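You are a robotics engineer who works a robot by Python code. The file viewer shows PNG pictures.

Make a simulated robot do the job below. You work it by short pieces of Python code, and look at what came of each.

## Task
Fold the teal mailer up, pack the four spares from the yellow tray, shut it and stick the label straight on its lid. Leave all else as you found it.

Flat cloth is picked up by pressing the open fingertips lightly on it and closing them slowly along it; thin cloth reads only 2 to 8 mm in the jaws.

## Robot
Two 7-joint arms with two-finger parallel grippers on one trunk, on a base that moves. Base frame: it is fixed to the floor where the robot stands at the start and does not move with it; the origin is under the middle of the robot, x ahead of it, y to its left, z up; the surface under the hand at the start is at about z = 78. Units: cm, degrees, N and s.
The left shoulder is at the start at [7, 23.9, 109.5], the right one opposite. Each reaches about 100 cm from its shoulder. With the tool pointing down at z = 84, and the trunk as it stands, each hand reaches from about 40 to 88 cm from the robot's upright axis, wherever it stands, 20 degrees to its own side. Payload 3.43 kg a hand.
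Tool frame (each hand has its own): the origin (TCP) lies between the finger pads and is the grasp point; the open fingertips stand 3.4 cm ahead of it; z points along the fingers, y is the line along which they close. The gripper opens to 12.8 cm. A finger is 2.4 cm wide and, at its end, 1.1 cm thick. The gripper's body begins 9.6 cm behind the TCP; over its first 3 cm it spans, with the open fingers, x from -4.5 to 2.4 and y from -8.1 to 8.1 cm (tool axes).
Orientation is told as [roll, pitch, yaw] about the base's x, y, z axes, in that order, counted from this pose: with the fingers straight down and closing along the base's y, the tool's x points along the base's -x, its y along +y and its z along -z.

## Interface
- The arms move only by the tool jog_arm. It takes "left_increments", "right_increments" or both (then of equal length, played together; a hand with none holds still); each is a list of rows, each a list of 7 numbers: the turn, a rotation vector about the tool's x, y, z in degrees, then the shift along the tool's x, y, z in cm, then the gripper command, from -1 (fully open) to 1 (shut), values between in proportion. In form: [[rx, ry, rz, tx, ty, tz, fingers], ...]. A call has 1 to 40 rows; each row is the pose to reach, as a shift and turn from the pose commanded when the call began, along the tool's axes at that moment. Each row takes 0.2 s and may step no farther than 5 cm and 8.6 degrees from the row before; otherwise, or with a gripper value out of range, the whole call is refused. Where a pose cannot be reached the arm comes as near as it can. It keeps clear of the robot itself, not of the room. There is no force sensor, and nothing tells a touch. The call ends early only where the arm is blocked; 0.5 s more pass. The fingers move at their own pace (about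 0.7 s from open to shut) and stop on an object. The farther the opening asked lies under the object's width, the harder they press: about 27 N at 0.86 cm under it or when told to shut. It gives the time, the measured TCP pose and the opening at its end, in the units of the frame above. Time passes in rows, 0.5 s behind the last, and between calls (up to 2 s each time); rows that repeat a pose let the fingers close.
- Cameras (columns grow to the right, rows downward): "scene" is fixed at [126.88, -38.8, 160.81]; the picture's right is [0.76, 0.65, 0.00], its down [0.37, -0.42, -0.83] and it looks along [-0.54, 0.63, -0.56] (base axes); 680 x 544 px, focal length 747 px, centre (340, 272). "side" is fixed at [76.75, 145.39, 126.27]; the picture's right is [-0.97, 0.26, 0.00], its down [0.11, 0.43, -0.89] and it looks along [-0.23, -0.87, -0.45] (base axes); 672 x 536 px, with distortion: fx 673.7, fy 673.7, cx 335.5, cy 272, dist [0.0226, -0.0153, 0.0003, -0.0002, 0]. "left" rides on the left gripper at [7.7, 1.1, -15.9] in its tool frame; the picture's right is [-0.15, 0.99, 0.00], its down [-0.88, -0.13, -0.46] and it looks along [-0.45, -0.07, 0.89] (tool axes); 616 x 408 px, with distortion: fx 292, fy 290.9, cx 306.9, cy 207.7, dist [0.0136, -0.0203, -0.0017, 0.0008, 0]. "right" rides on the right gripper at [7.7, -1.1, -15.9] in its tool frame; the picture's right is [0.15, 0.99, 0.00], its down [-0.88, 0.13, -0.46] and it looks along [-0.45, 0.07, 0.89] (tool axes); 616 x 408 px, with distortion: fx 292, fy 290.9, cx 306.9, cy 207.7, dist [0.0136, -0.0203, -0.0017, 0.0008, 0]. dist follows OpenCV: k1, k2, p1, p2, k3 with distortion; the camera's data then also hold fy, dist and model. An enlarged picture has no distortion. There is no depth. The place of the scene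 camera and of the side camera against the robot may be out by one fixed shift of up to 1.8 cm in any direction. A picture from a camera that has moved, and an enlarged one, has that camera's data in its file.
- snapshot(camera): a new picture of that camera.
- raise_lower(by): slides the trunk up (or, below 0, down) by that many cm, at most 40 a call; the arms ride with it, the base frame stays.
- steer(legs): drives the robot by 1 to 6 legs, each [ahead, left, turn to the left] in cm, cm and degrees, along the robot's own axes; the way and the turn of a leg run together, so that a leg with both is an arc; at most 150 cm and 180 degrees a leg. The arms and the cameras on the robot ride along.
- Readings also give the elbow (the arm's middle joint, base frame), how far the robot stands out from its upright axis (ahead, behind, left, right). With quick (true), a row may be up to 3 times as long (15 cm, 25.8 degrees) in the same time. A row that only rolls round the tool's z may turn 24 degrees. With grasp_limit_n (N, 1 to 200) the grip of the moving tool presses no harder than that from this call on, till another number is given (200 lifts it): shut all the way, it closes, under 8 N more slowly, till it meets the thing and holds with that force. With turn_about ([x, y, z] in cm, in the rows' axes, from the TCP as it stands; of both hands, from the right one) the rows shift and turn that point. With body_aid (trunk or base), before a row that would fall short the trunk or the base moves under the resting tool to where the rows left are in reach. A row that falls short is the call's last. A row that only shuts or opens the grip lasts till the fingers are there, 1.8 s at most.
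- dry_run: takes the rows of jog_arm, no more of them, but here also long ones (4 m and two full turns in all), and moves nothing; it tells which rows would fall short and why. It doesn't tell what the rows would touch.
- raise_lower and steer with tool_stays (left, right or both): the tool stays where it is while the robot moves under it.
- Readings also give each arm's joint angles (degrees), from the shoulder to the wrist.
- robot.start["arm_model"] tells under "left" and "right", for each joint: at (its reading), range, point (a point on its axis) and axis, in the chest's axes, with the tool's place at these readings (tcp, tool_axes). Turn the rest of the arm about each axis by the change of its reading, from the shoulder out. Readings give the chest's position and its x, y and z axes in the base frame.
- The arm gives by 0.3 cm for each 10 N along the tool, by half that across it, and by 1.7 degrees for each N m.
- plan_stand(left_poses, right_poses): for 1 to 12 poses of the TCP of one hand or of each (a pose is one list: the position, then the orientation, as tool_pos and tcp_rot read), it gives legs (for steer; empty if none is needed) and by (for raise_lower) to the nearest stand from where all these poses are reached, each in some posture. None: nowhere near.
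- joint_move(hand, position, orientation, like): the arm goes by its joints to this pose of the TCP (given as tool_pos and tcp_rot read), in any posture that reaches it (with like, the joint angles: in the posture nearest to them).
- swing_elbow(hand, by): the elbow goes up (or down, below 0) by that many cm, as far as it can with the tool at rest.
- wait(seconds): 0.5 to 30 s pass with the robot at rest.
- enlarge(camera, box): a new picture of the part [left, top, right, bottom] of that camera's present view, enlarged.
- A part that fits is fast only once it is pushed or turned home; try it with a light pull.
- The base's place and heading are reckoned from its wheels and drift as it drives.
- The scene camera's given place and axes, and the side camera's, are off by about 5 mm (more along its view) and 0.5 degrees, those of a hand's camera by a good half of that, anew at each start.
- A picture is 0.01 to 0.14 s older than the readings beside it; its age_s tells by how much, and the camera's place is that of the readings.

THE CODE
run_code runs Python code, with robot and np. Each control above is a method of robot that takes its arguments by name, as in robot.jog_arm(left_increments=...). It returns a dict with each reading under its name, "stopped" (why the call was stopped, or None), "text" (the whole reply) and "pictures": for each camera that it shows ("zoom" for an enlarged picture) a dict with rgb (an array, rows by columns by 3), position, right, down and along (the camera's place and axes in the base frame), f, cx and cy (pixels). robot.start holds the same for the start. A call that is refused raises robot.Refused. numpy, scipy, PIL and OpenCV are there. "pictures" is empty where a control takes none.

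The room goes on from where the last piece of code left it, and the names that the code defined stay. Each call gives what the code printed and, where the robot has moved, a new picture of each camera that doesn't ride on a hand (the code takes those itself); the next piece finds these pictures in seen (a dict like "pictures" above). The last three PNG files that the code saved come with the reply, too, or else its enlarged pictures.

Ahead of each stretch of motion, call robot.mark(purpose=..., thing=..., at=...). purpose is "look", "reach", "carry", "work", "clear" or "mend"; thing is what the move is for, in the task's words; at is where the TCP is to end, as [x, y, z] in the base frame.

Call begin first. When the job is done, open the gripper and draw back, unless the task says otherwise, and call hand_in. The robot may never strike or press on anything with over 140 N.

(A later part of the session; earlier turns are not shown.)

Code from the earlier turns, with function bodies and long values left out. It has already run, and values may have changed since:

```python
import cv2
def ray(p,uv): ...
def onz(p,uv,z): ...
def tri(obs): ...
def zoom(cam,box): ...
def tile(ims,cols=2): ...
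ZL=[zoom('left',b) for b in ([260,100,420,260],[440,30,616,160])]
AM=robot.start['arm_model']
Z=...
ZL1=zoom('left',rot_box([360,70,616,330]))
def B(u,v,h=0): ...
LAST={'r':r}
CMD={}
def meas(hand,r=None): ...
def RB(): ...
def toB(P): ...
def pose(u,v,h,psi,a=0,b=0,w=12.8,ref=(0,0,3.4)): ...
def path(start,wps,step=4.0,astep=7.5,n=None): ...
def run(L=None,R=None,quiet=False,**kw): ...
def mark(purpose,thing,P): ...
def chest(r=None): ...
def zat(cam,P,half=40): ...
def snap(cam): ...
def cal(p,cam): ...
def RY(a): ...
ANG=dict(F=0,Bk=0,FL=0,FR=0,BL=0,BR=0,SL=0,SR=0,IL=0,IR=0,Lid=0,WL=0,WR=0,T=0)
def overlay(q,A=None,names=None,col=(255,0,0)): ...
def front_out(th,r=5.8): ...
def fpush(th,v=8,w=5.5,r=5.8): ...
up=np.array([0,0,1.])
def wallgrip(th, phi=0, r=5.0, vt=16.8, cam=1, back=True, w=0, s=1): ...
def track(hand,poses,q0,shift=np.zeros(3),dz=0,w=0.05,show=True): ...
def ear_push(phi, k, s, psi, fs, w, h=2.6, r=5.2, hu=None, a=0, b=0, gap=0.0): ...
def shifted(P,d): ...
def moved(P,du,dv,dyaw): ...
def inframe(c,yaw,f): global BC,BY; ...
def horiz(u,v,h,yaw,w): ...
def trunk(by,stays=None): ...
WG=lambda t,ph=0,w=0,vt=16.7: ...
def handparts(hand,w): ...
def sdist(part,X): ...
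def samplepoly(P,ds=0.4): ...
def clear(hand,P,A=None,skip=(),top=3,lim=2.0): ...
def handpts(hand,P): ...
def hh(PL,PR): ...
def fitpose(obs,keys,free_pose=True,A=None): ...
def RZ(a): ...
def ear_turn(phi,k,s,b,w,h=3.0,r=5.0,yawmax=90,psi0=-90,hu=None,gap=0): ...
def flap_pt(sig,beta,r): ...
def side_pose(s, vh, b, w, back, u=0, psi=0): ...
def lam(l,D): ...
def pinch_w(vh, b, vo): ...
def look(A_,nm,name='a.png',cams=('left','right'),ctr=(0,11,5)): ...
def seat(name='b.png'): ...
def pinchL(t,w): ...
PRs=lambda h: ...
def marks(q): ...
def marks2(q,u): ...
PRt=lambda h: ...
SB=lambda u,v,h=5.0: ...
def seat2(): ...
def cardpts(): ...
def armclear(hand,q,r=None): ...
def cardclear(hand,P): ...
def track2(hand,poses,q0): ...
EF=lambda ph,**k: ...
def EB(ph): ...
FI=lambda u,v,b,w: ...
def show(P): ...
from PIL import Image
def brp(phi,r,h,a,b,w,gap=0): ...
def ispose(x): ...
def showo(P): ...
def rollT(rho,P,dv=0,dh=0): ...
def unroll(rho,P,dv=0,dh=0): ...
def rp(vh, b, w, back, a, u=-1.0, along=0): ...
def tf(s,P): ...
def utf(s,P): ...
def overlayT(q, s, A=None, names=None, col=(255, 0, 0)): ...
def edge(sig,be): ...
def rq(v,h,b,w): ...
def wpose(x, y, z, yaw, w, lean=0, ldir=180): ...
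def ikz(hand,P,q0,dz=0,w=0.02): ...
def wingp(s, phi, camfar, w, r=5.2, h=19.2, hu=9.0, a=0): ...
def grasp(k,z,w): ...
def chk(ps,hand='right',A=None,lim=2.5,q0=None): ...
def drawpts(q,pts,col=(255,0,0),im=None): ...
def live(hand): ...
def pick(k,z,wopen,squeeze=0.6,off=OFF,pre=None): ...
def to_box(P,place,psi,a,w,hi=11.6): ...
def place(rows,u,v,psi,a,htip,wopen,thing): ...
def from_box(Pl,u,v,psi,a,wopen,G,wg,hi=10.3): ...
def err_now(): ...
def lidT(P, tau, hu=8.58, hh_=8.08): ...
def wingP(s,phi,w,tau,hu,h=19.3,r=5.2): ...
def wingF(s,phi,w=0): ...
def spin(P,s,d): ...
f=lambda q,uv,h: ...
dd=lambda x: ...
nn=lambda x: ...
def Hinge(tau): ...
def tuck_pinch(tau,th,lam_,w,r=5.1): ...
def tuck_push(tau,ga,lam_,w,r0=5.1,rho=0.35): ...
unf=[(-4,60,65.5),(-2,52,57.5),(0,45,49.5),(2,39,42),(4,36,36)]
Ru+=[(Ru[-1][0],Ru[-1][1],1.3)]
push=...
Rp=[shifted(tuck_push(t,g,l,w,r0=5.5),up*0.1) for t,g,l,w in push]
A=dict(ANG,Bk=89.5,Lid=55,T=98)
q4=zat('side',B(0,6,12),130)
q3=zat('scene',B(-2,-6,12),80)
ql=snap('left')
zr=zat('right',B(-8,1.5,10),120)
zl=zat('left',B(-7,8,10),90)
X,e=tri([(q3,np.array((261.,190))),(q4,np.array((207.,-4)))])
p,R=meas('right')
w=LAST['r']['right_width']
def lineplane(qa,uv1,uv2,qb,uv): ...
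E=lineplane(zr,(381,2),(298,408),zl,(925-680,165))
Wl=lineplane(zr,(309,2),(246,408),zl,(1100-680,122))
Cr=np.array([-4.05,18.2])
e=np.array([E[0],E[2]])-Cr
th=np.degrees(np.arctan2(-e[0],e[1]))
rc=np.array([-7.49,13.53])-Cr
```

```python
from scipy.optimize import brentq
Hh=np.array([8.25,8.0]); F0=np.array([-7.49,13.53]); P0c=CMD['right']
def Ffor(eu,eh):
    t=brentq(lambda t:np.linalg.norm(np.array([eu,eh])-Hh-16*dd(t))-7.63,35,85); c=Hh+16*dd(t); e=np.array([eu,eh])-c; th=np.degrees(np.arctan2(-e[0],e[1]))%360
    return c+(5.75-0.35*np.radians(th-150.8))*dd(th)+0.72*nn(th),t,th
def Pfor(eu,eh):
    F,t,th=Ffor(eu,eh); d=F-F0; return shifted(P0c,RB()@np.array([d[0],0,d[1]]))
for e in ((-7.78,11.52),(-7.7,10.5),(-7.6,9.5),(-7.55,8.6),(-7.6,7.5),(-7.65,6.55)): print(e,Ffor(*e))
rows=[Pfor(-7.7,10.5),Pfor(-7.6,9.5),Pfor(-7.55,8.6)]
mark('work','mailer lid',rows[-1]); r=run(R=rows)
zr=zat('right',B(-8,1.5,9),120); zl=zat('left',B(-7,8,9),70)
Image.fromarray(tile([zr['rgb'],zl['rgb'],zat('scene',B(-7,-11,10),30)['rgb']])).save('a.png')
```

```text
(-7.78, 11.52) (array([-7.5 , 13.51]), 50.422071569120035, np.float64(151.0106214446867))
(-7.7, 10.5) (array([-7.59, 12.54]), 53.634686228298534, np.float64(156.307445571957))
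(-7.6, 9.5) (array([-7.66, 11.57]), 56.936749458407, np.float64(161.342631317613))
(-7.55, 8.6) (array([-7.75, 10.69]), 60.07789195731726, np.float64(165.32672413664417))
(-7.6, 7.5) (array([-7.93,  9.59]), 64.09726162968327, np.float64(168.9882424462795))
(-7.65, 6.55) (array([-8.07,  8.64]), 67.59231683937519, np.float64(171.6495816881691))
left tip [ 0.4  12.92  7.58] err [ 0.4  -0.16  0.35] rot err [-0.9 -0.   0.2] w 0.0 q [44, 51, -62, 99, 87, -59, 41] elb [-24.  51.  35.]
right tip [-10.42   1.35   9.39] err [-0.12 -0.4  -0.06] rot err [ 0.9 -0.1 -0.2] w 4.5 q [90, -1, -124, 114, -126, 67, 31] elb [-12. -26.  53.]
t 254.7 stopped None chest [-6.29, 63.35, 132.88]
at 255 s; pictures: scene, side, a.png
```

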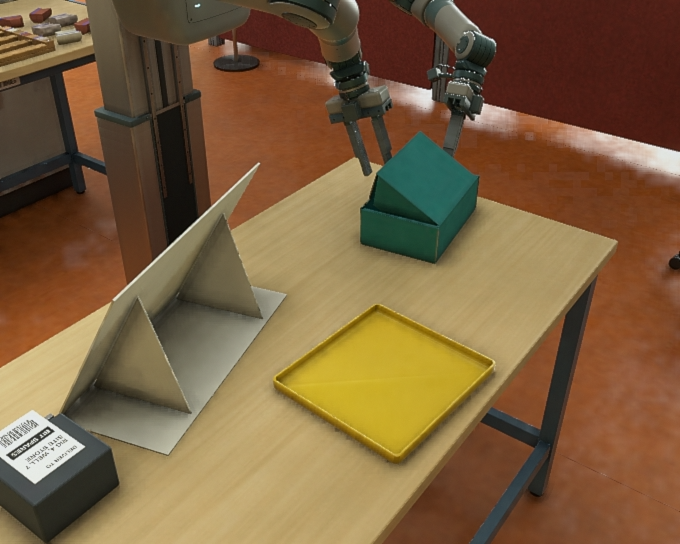

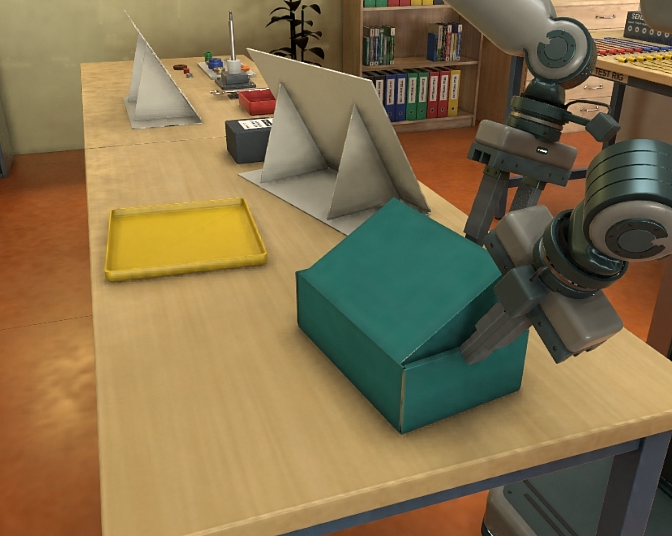

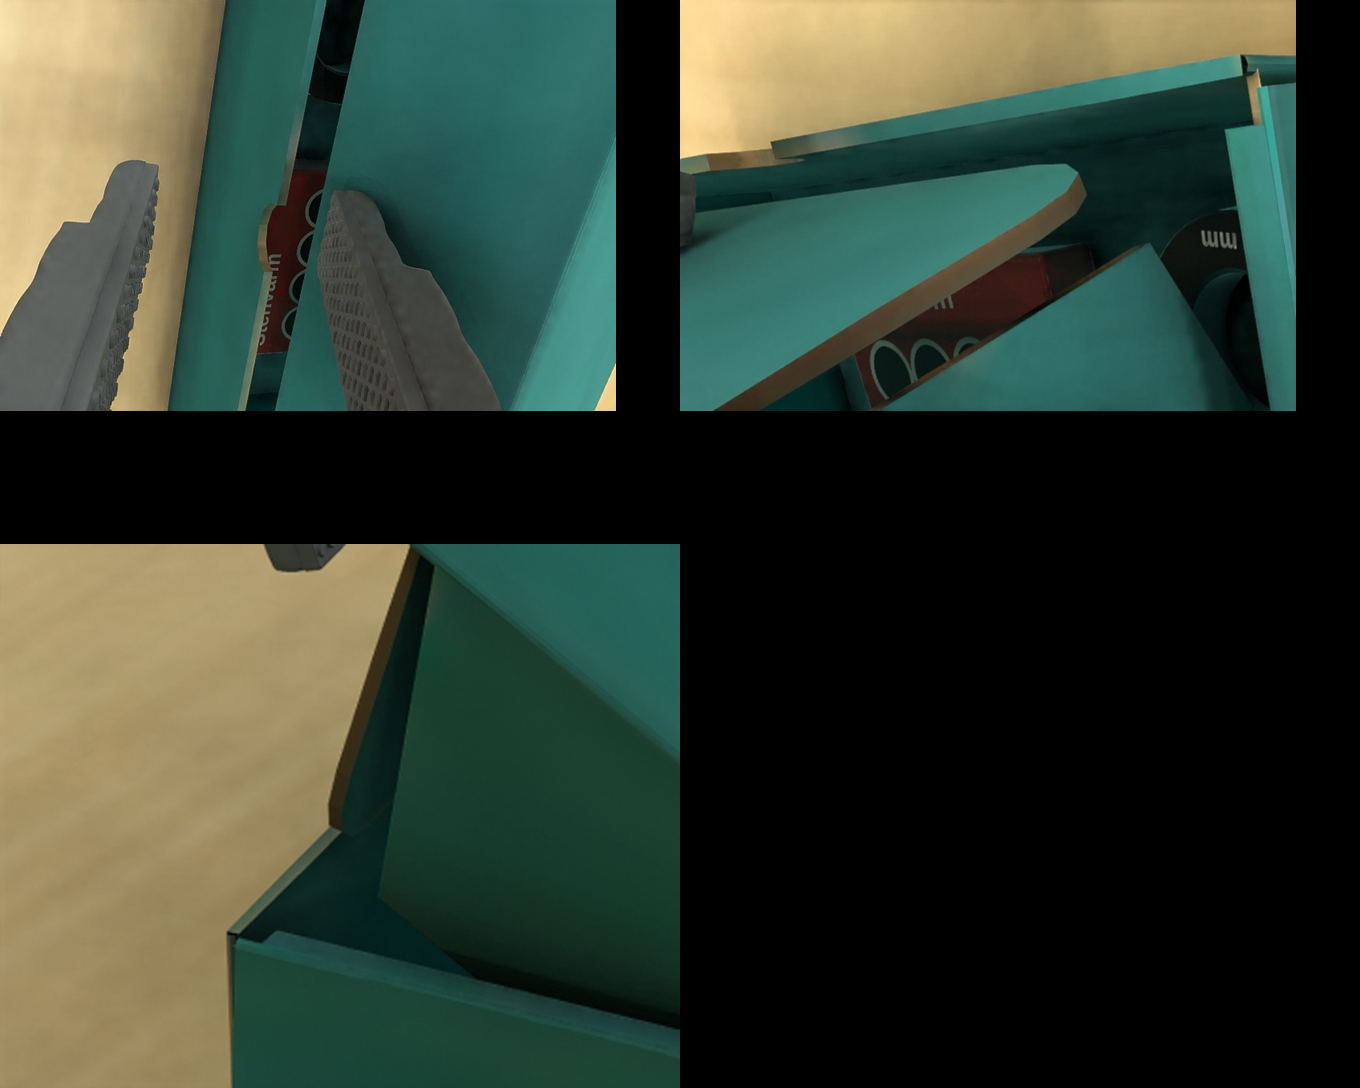

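```python
E=lineplane(zr,(365,2),(275,408),zl,(1050-680,164)); Wl=lineplane(zr,(326,2),(247,408),zl,(1100-680,102)); print(E,Wl)
if E[0]>Wl[0]+0.3:
    ex=RB()@np.array([min(0,(Wl[0]+0.55-E[0]))*0.75,0,0])
    rows=[shifted(Pfor(-7.6,7.5),ex),shifted(Pfor(-7.65,6.6),ex)]
    rows+=[shifted(rows[-1],RB()@np.array([-0.5,0,0.1])),shifted(rows[-1],RB()@np.array([-1.3,0,0.5]))]
    mark('work','mailer lid',rows[-1]); r=run(R=rows)
    zr=zat('right',B(-8,1.5,9),120); zl=zat('left',B(-7,8,9),70)
    Image.fromarray(tile([zr['rgb'],zl['rgb'],zat('scene',B(-7,-11,10),30)['rgb']])).save('a.png')
```

```text
[-7.43  9.31  8.87] [-8.11  9.7   8.03]
left tip [ 0.41 12.93  7.58] err [ 0.4  -0.15  0.35] rot err [-0.9 -0.   0.2] w 0.0 q [44, 51, -62, 99, 87, -59, 41] elb [-24.  51.  35.]
right tip [-11.94   1.59   7.93] err [ 0.07 -0.16 -0.02] rot err [ 0.9 -0.  -0. ] w 4.56 q [88, -1, -125, 115, -129, 69, 34] elb [-12. -26.  51.]
t 255.9 stopped None chest [-6.25, 63.39, 132.88]
at 256 s; pictures: scene, side, a.png
```

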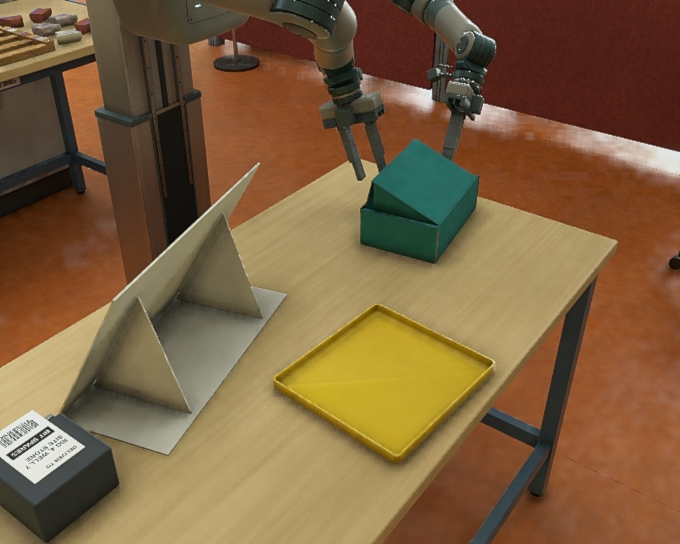

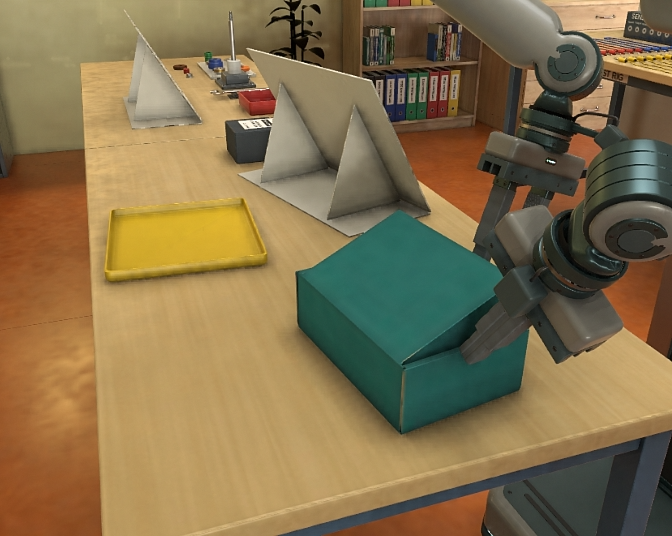

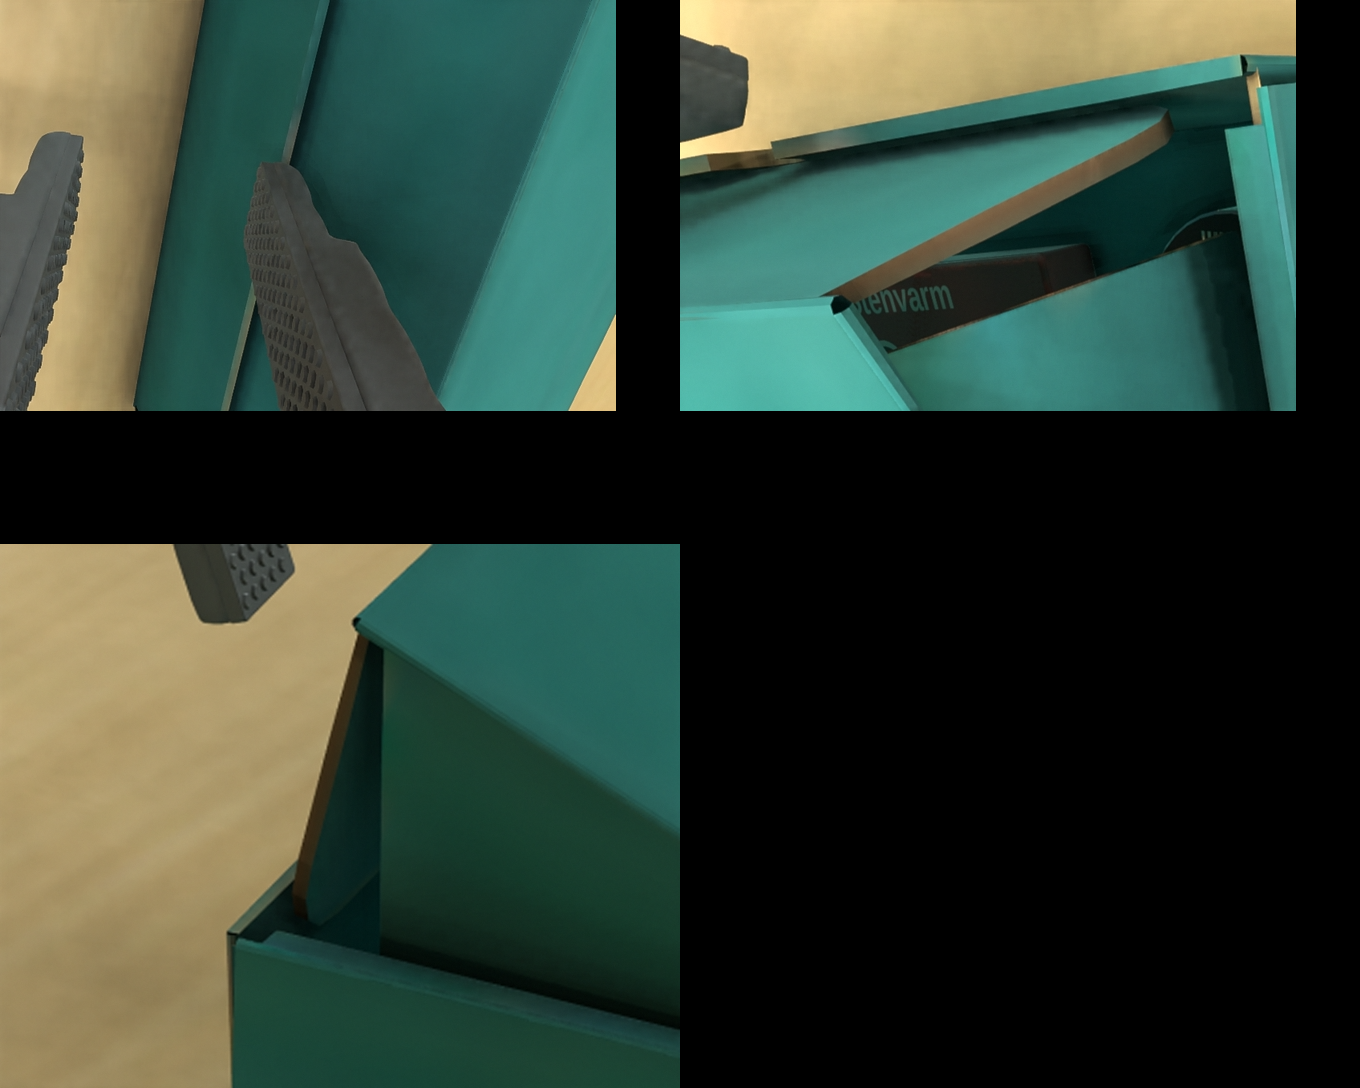

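```python
def lidpress(t,gap=0,lam_=0,w=0):
    c=Hh+14.6*dd(t)+(0.15+gap)*nn(t); return pose(c[0],0.6,c[1],-90,-lam_,0,w,ref=(0,-(w/2+1.0),3.4))
c0=CMD['right']
app=[shifted((c0[0],c0[1],3.5),RB()@np.array([0,0,3.0]))]
app+=path(app[0],[pose(-9.3,1.2,15.8,-90,-12,0,1.0),pose(-6.0,0.8,16.0,-90,-4,0,0),lidpress(66.5,0.6)],step=3.2)
prs=[lidpress(t) for t in (68,73,78,83,87.5,90,91.4)]
A=dict(ANG,Bk=89.5,Lid=67,T=100)
for P in app: print(show(P)[0],clear('right',P,A,top=2,lim=1.2),hh(CMD['left'],P))
print([hh(CMD['left'],P) for P in prs])
mark('work','mailer lid',prs[-1]); r=run(R=app+prs)
A=dict(ANG,Bk=89.5,Lid=91,T=90)
q4=zat('side',B(0,6,6),130); q3=zat('scene',B(-2,-4,6),75)
Image.fromarray(tile([q4['rgb'],q3['rgb'],snap('right')['rgb'],snap('left')['rgb']])).save('a.png')
```

```text
[-12.    1.7  10.9] [] 12.9
[-10.6   1.4  13.5] [] 12.8
[-9.   1.2 15.8] [] 13.2
[-6.3  0.8 16. ] [] 11.2
[-3.8  0.6 14.5] [(0.83, 'tip-', 'Lid')] 9.2
[8.7, 8.1, 7.5, 6.9, 6.3, 6.0, 5.8]
left tip [ 0.39 12.94  7.56] err [ 0.39 -0.15  0.34] rot err [-0.7  0.1  0.3] w 0.0 q [44, 51, -62, 99, 87, -59, 42] elb [-24.  52.  34.]
right tip [-5.26  0.49  7.91] err [ 0.08 -0.18  0.12] rot err [ 1.1 -0.  -0.1] w 0.02 q [89, 2, -119, 92, -92, 60, -7] elb [-12. -29.  52.]
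t 258.8 stopped None chest [-6.2, 63.43, 132.44]
at 259 s; pictures: scene, side, a.png
```

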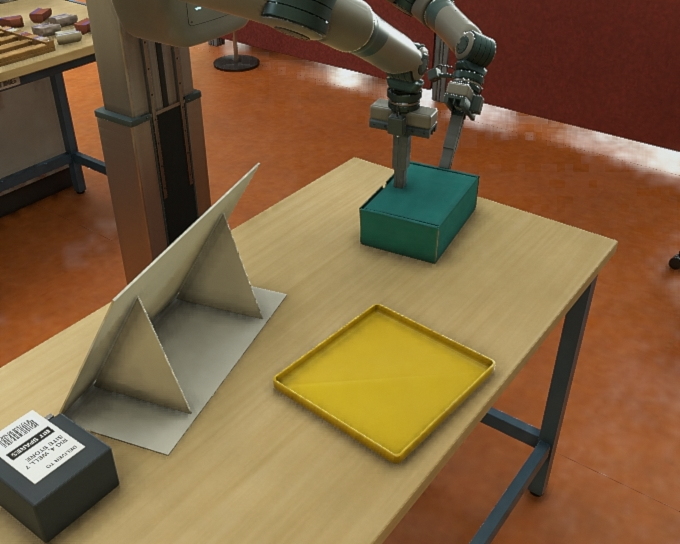

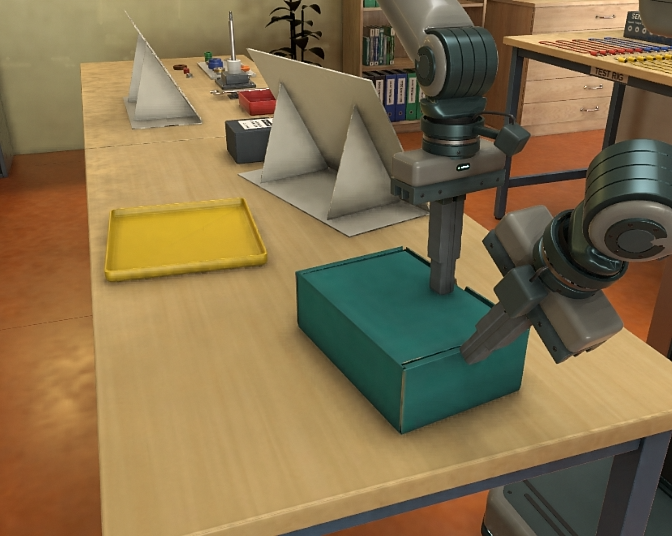

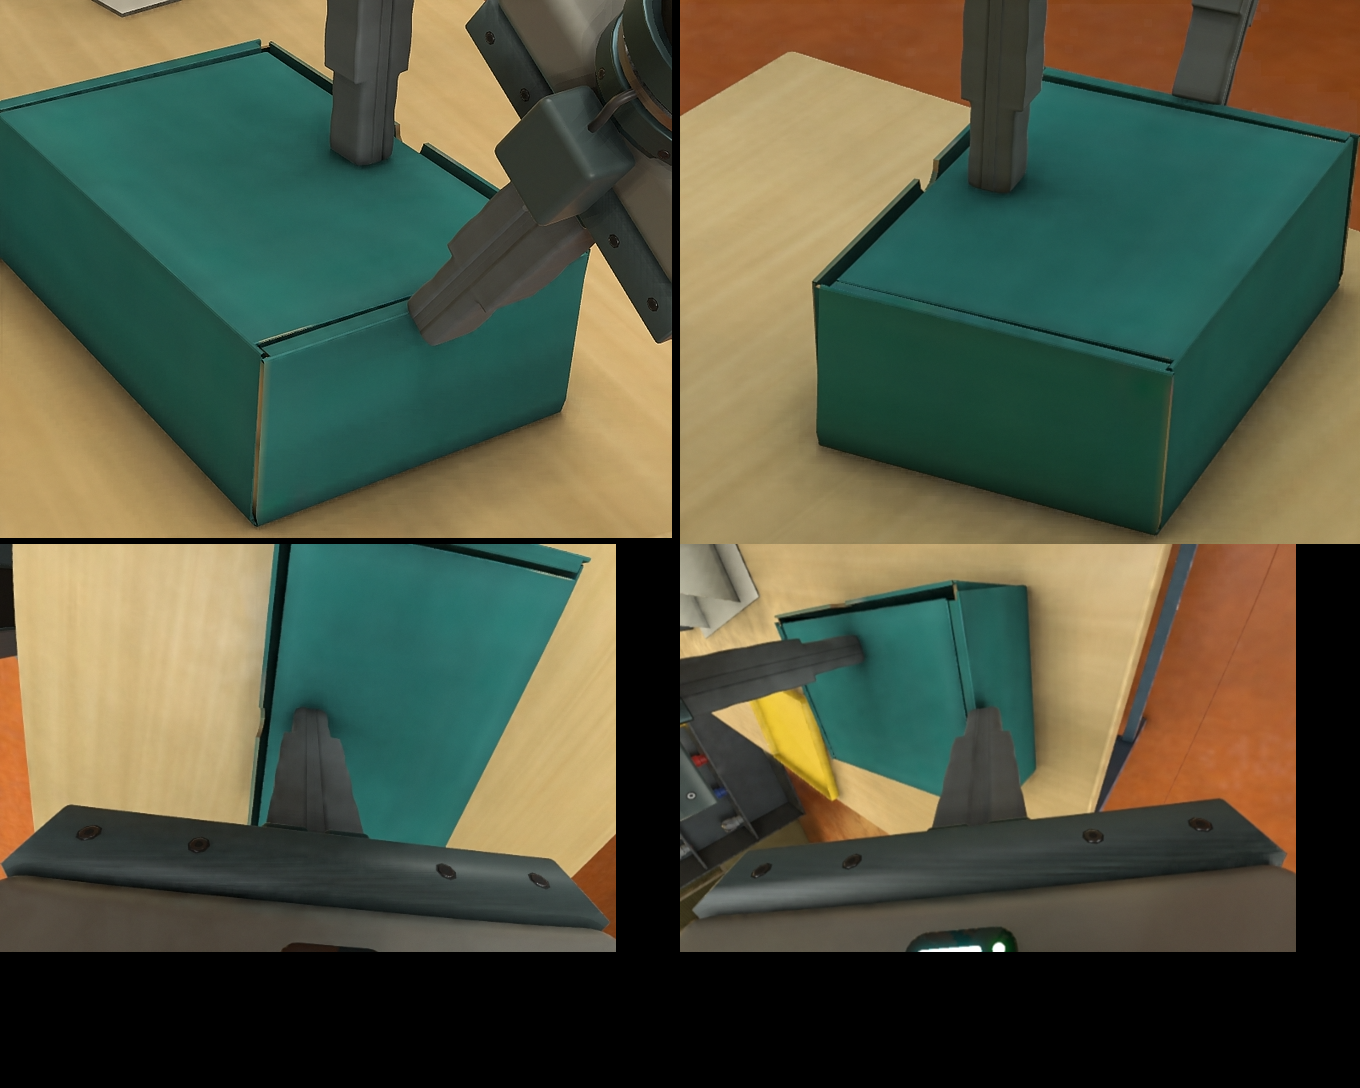

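```python
LS=cal(zoom('scene',[0,395,130,499]),'scene'); LD=cal(zoom('side',[218,108,290,166]),'side')
Image.fromarray(tile([LS['rgb'],LD['rgb']])).save('a.png')
for k in ['ZL','ZL1','ZD','ZS','Z','ZD2','ZS2','zz','rect','im','ims']:
    v=globals().get(k); print(k,type(v), (v['rgb'].shape,np.round(v['position'],1)) if isinstance(v,dict) and 'rgb' in v else (v.shape if hasattr(v,'shape') else (len(v) if hasattr(v,'__len__') else '')))
import os; print(sorted(os.listdir('.'))[:80])
```

```text
ZL <class 'list'> 2
ZL1 <class 'dict'> ((411, 616, 3), array([ 26.3,  49.3, 135.2]))
ZD <class 'list'> 4
ZS <class 'list'> 4
Z <class 'list'> 5
ZD2 <class 'list'> 3
ZS2 <class 'list'> 3
zz <class 'dict'> ((538, 672, 3), array([ 76.8, 145.4, 126.3]))
rect <class 'function'> 
im <class 'numpy.ndarray'> (538, 672, 3)
ims <class 'list'> 6
['.link', '.mark', '.new', '.shown', 'a.png', 'b.png', 'c.png', 'l.png', 'now.json', 'pics', 'printed.txt', 'r.png']
at 259 s; pictures: a.png
```

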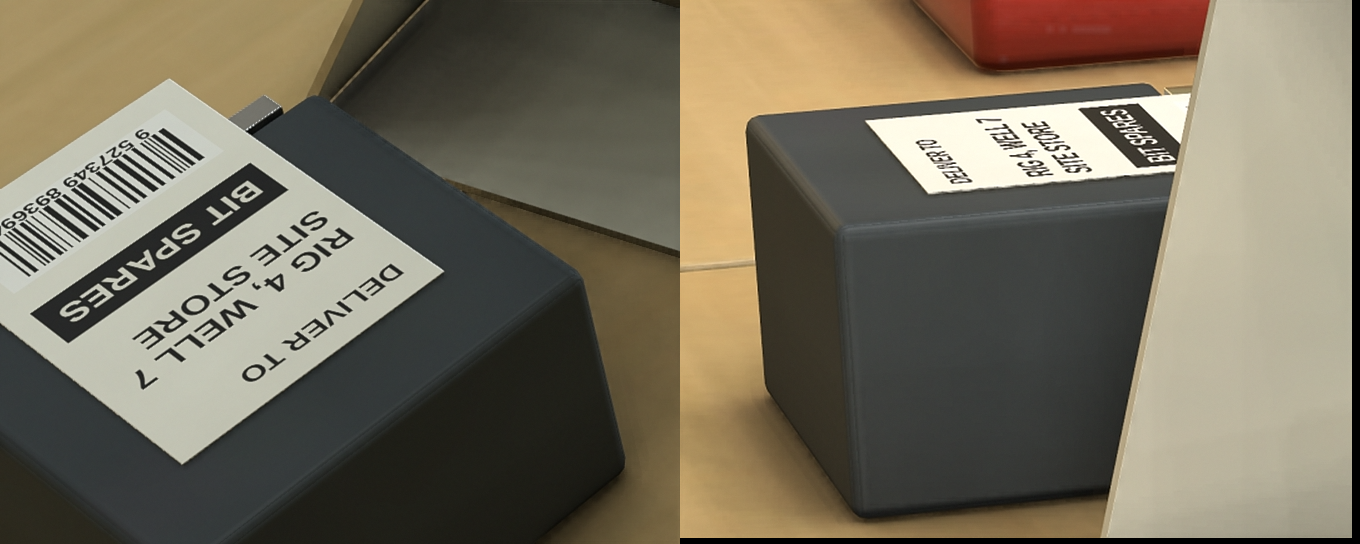

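```python
def rgbof(v): return v['rgb'] if isinstance(v,dict) else v
Image.fromarray(tile([rgbof(v) for v in Z]+[ZL1['rgb']],3)).save('a.png')
Image.fromarray(tile([rgbof(v) for v in ZL],2)).save('b.png')
X1,e1=tri([(LS,np.array((443.,271))),(LD,np.array((928.-680,193)))]); X2,e2=tri([(LS,np.array((183.,464))),(LD,np.array((866.-680,121)))]); print(X1,e1,X2,e2)
print(onz(LS,np.array((170.,79)),X1[2]), onz(LS,np.array((265.,97)),X1[2]-0.2), onz(LS,np.array((315.,96)),X1[2]-0.2), onz(LS,np.array((580.,275)),X1[2]-0.2))
print([np.round(v['position'],1) for v in Z+ZL if isinstance(v,dict)])
```

```text
[58.93 -7.99 85.58] [0.0, 0.0] [ 59.6  -15.53  85.57] [0.02, 0.02]
[47.62 -8.98 85.58] [49.89 -7.59 85.38] [50.84 -6.69 85.38] [61.43 -5.7  85.38]
[array([ 27.8,   5.8, 139.8]), array([ 27.8,   5.8, 139.8]), array([ 27.8,   5.8, 139.8]), array([ 27.8,   5.8, 139.8]), array([ 27.8,   5.8, 139.8]), array([ 26.2,  49.1, 113.4]), array([ 26.2,  49.1, 113.4])]
at 259 s; pictures: a.png, b.png
```

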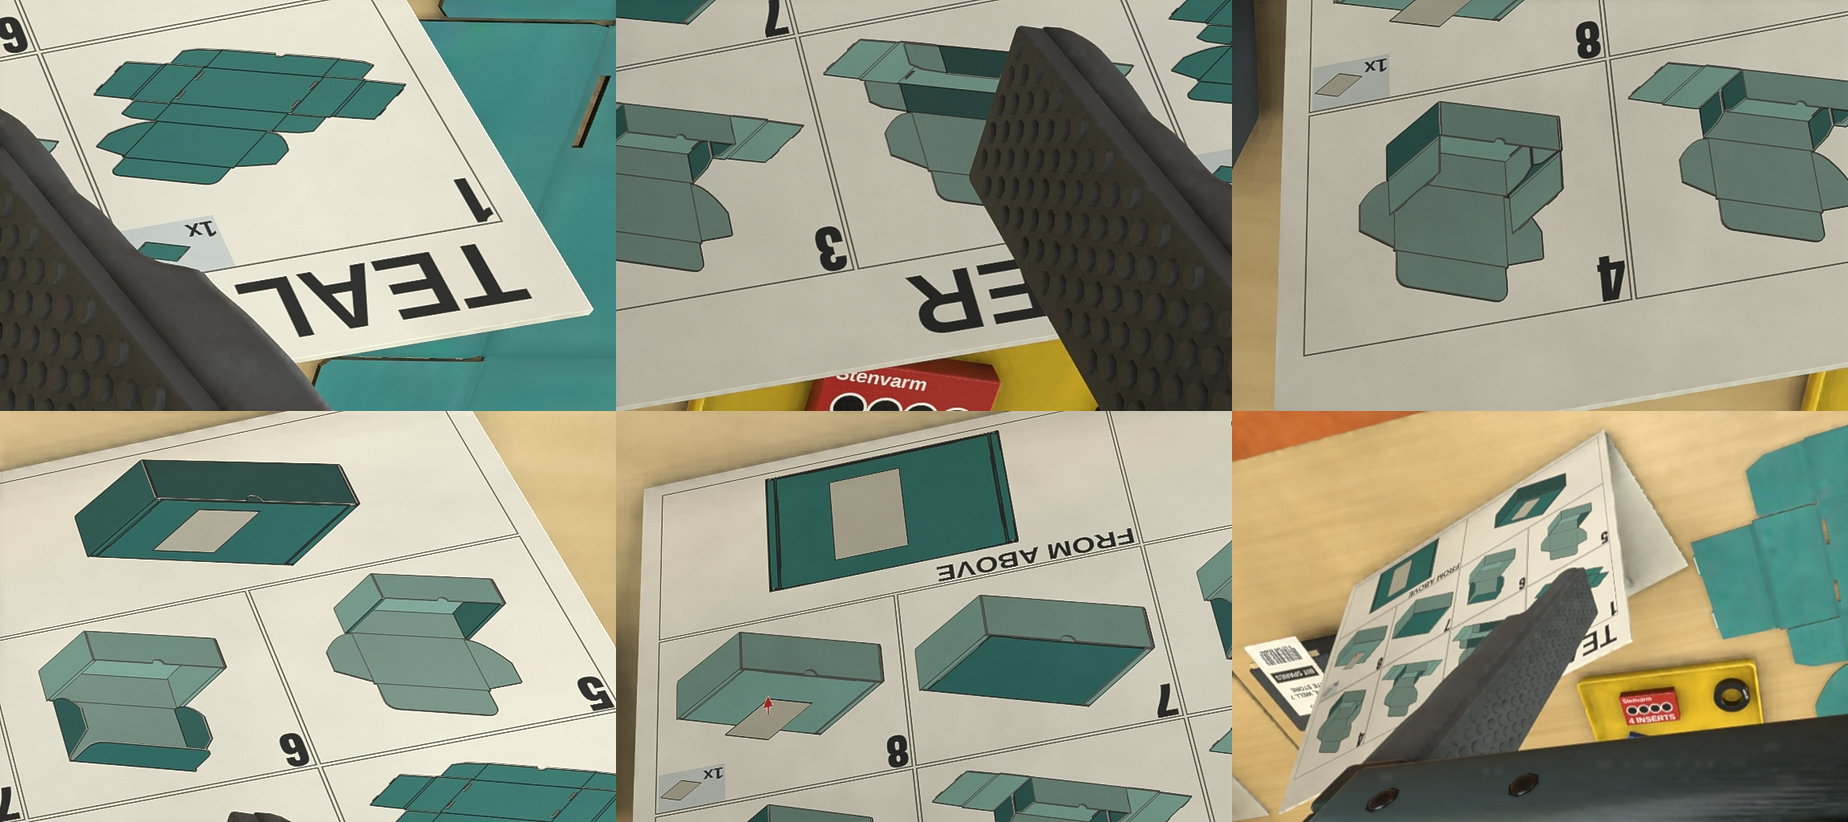

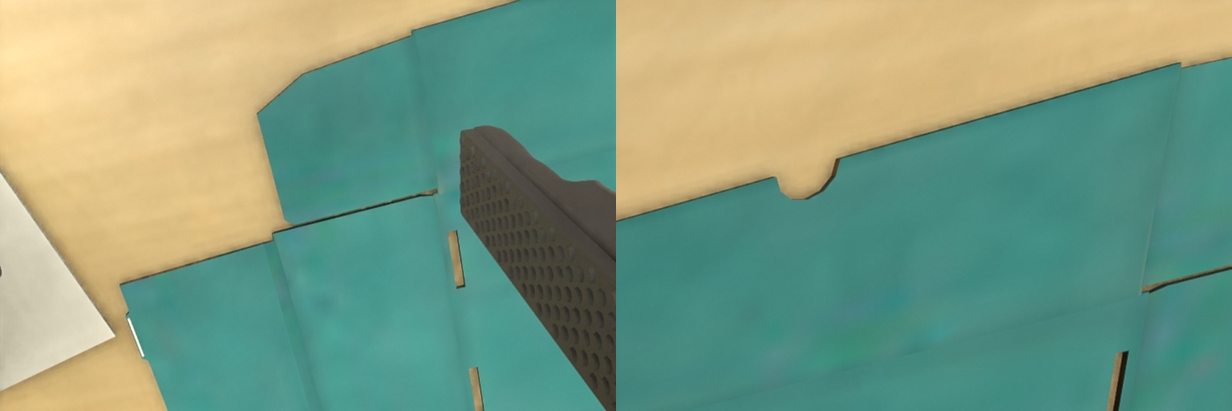

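```python
src=np.float32([(149,68),(383,20),(402,130),(154,180)])  # front-right, front-left, back-left, back-right
dst=np.float32([(-8.3,-12.7),(-8.3,12.7),(8.3,12.7),(8.3,-12.7)])
Hm=cv2.getPerspectiveTransform(src,dst)
lab=cv2.perspectiveTransform(np.float32([[(214,71),(282,57),(291,133),(220,149)]]),Hm)[0]; print(lab,lab.mean(0))
S=30; dst2=np.float32([((12.7-v)*S+40,(8.3-u)*S+40) for u,v in dst]); H2=cv2.getPerspectiveTransform(src,dst2)
Image.fromarray(cv2.warpPerspective(Z[4]['rgb'],H2,(int(25.4*S+80),int(16.6*S+80)),flags=cv2.INTER_CUBIC)).save('a.png')
Image.fromarray(cv2.resize(Z[3]['rgb'][20:180,50:380][::-1,::-1],None,fx=3,fy=3,interpolation=cv2.INTER_CUBIC)).save('b.png')
```

```text
[[-5.79 -5.75]
 [-5.8   1.58]
 [ 5.6   1.6 ]
 [ 5.83 -5.76]] [-0.04 -2.08]
at 259 s; pictures: a.png, b.png
```

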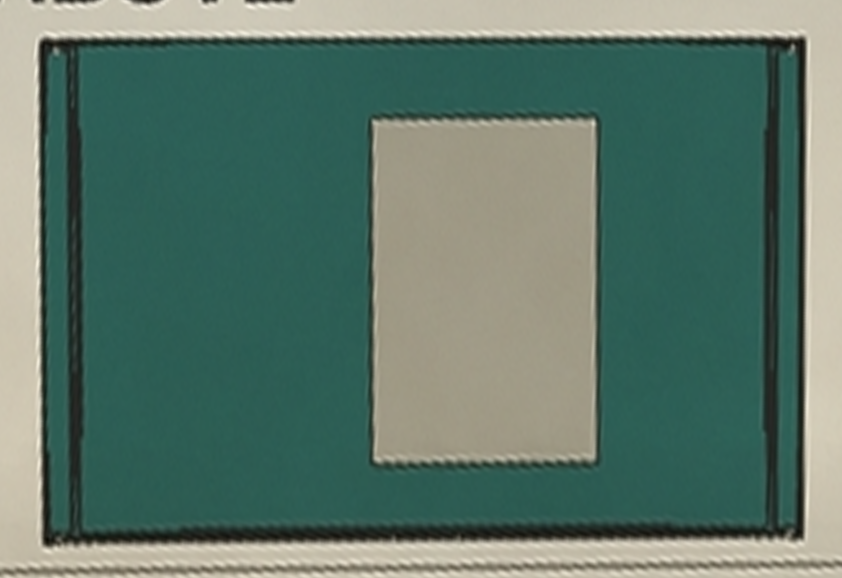

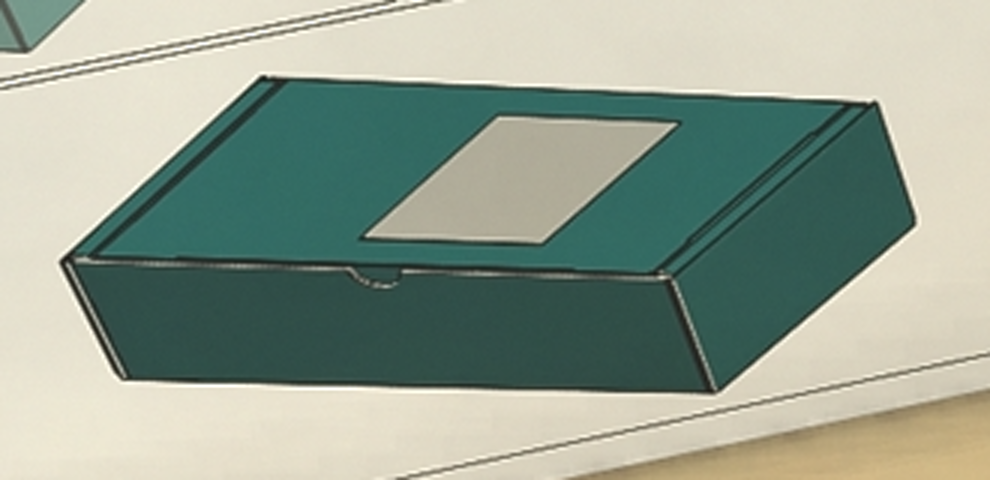

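```python
def hpose(x,y,z,yaw,pitch,w,side=1):
    R=RZ(yaw)@RY(pitch)@np.c_[[0,side,0],[0,0,side],[1,0,0]]
    return (np.array([x,y,z])-3.4*R[:,2],R,w)
LAB_N=np.array([47.95,-12.75,85.58]); LDIR=np.array([np.cos(np.radians(5)),np.sin(np.radians(5)),0])
def family(hand,P,dz=0,seeds=None,n=14):
    c,A=chest(); c=c+[0,0,dz]; lo,hi=np.array(AM[hand]['range']).T; rng=np.random.default_rng(0); out=[]
    for k in range(n):
        q0=lo+(hi-lo)*rng.uniform(0.15,0.85,7)
        q,e,el,cl=ikz(hand,P,q0,dz,0.002)
        if e<0.1: out.append((q.round(0).astype(int).tolist(),el.round(0).tolist(),cl,round(float(np.minimum(q-lo,hi-q).min()))))
    return sorted(out)
tp=B(-4,-2.1,9.4)
for side in (1,-1):
    print('pick side',side)
    for o in family('right',hpose(*(LAB_N+1.7*LDIR),5,5,0,side),-10): print('  ',o)
    print('place side',side)
    for o in family('right',hpose(*tp,15.3,9,0,side),-10): print('  ',o)
```

```text
pick side 1
   ([-40, 61, 19, 66, 21, 40, 137], [-1.0, 1.0, 106.0], 24.9, 26)
   ([-4, 33, 65, 66, 100, -64, 8], [6.0, 14.0, 88.0], 24.9, 51)
   ([-2, 33, 67, 66, -84, 67, -172], [7.0, 15.0, 88.0], 24.9, 0)
   ([0, 32, 69, 66, -86, 69, -172], [8.0, 16.0, 88.0], 24.9, 0)
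   ([0, 32, 70, 66, -88, 70, -172], [9.0, 16.0, 88.0], 24.9, 0)
   ([0, 32, 70, 66, -87, 69, -172], [8.0, 16.0, 88.0], 24.9, 0)
   ([3, 31, 73, 66, -91, 72, -172], [10.0, 16.0, 87.0], 24.9, 0)
   ([8, 30, 79, 66, 81, -79, 8], [13.0, 17.0, 87.0], 23.0, 36)
   ([12, 86, -83, 66, -96, -67, -69], [11.0, -2.0, 117.0], 24.9, 48)
   ([20, 86, -92, 66, 85, 68, 111], [12.0, -1.0, 117.0], 24.9, 47)
   ([21, 86, -93, 66, 85, 68, 111], [12.0, -1.0, 117.0], 24.9, 47)
   ([46, 86, -122, 66, -92, -70, -69], [13.0, -1.0, 117.0], 24.9, 25)
   ([55, 41, 132, 66, 2, -113, -29], [32.0, 14.0, 103.0], 16.0, 2)
   ([166, 142, -126, 66, 117, -54, 3], [2.0, 11.0, 91.0], 24.9, 4)
place side 1
   ([-19, -19, -29, 119, -41, -29, 104], [-8.0, 55.0, 84.0], 34.4, 4)
   ([-11, -9, -38, 119, 129, 41, -57], [-3.0, 48.0, 81.0], 31.7, 14)
   ([-7, -3, -44, 119, -54, -47, 130], [1.0, 45.0, 80.0], 28.6, 20)
   ([23, 14, -77, 119, 130, 82, -21], [22.0, 36.0, 84.0], 8.7, 25)
   ([26, 15, -80, 119, 131, 84, -19], [24.0, 35.0, 85.0], 7.7, 25)
   ([55, 12, -112, 119, -33, -108, -172], [38.0, 40.0, 97.0], 1.5, 0)
pick side -1
   ([-34, 54, 29, 66, -5, 38, -27], [-2.0, 4.0, 101.0], 24.9, 32)
   ([-13, 37, 55, 66, -65, 55, 4], [2.0, 12.0, 90.0], 24.9, 53)
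   ([-12, 37, 56, 66, -67, 56, 5], [3.0, 12.0, 90.0], 24.9, 54)
   ([-1, 86, -69, 66, 82, 66, -68], [11.0, -2.0, 117.0], 24.9, 49)
   ([0, 32, 70, 66, 92, -70, -172], [9.0, 16.0, 88.0], 24.9, 0)
   ([4, 31, 74, 66, 87, -74, -172], [10.0, 17.0, 87.0], 24.8, 0)
   ([5, 30, 76, 66, -95, 75, 8], [11.0, 17.0, 87.0], 24.5, 40)
   ([16, 29, 88, 66, -111, 87, 5], [17.0, 18.0, 88.0], 19.3, 28)
   ([18, 29, 90, 66, -114, 89, 5], [18.0, 19.0, 88.0], 18.5, 26)
   ([20, 86, -93, 66, 85, 68, -69], [12.0, -1.0, 117.0], 24.9, 47)
   ([37, 32, 111, 66, 37, -105, 172], [27.0, 18.0, 94.0], 14.3, 0)
   ([46, 86, -122, 66, 88, 70, -69], [13.0, -1.0, 117.0], 24.9, 25)
   ([154, 134, -140, 66, -33, 42, -10], [-2.0, 7.0, 96.0], 24.9, 7)
place side -1
   ([-19, -21, -28, 119, -39, -28, -79], [-9.0, 55.0, 84.0], 34.4, 2)
   ([-18, -18, -30, 119, -44, -30, -73], [-8.0, 54.0, 83.0], 34.3, 5)
   ([-18, -18, -30, 119, -44, -30, -73], [-8.0, 54.0, 83.0], 34.3, 5)
   ([-18, -18, -30, 119, 136, 30, 107], [-8.0, 54.0, 83.0], 34.3, 5)
   ([-17, -17, -31, 119, -44, -31, -71], [-7.0, 53.0, 83.0], 34.2, 6)
   ([14, 11, -67, 119, -53, -73, -28], [16.0, 37.0, 81.0], 13.7, 25)
   ([14, 11, -67, 119, -53, -73, -28], [16.0, 37.0, 81.0], 13.7, 25)
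   ([30, 15, -84, 119, -48, -88, -15], [26.0, 35.0, 86.0], 6.2, 25)
   ([41, 15, -97, 119, -42, -97, -6], [32.0, 36.0, 90.0], 2.8, 18)
at 259 s; pictures: none, as the robot has not moved
```

```python
import inspect
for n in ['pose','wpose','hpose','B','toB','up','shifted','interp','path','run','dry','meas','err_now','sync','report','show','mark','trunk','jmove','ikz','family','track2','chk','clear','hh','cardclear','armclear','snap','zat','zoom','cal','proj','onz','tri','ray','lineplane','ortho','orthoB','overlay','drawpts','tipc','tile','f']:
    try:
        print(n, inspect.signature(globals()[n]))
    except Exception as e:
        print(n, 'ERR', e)
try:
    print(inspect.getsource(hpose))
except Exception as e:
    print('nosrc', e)
print(ANG)
print(CMD)
print({k:v for k,v in LAST['r'].items() if k not in ('pictures','text')})
from PIL import Image
a=robot.snapshot(camera='scene')['pictures']['scene']['rgb']; Image.fromarray(a).save('s1.png')
b=robot.snapshot(camera='side')['pictures']['side']['rgb']; Image.fromarray(b).save('s2.png')
```

```text
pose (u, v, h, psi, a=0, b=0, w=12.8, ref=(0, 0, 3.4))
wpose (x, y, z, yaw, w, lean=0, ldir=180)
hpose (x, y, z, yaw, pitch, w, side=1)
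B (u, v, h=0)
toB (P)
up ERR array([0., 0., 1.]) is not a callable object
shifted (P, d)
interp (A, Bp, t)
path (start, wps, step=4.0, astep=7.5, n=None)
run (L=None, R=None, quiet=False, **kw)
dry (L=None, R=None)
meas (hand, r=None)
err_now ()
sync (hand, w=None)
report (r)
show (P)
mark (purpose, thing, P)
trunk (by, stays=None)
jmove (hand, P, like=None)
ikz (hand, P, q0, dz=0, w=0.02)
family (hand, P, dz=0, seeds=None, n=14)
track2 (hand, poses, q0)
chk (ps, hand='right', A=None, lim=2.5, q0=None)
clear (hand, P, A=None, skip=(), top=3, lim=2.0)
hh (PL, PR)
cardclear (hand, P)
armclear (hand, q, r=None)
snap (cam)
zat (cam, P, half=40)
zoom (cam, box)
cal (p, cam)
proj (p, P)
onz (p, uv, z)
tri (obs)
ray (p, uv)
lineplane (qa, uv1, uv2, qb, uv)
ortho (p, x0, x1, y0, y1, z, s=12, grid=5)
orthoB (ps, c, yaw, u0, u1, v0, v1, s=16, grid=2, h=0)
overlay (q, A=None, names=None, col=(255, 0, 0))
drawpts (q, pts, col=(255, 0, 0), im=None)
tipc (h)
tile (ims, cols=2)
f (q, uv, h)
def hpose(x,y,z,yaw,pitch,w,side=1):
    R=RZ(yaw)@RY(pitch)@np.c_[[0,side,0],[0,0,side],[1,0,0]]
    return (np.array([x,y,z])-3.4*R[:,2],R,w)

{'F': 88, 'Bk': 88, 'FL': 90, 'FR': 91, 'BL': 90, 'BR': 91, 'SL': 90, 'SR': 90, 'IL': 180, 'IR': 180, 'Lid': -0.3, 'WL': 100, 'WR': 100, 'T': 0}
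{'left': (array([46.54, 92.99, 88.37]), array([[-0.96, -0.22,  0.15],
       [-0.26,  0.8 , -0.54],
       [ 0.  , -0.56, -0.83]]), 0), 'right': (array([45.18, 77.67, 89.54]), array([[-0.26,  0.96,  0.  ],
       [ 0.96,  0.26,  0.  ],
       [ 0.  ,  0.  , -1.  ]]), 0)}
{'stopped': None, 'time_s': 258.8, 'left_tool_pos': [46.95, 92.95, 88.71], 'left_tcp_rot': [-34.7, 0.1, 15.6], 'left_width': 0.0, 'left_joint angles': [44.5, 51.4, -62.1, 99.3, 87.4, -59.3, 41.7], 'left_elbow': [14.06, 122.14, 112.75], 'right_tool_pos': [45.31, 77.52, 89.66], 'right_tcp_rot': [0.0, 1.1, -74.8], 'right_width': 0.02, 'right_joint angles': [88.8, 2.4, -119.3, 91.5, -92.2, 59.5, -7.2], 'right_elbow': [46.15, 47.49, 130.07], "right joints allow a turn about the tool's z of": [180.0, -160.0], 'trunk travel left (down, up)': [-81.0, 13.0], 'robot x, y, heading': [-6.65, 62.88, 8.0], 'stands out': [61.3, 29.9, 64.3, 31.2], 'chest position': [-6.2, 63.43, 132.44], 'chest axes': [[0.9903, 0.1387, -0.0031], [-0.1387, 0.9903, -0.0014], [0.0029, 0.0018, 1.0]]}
at 259 s; pictures: s1.png, s2.png
```

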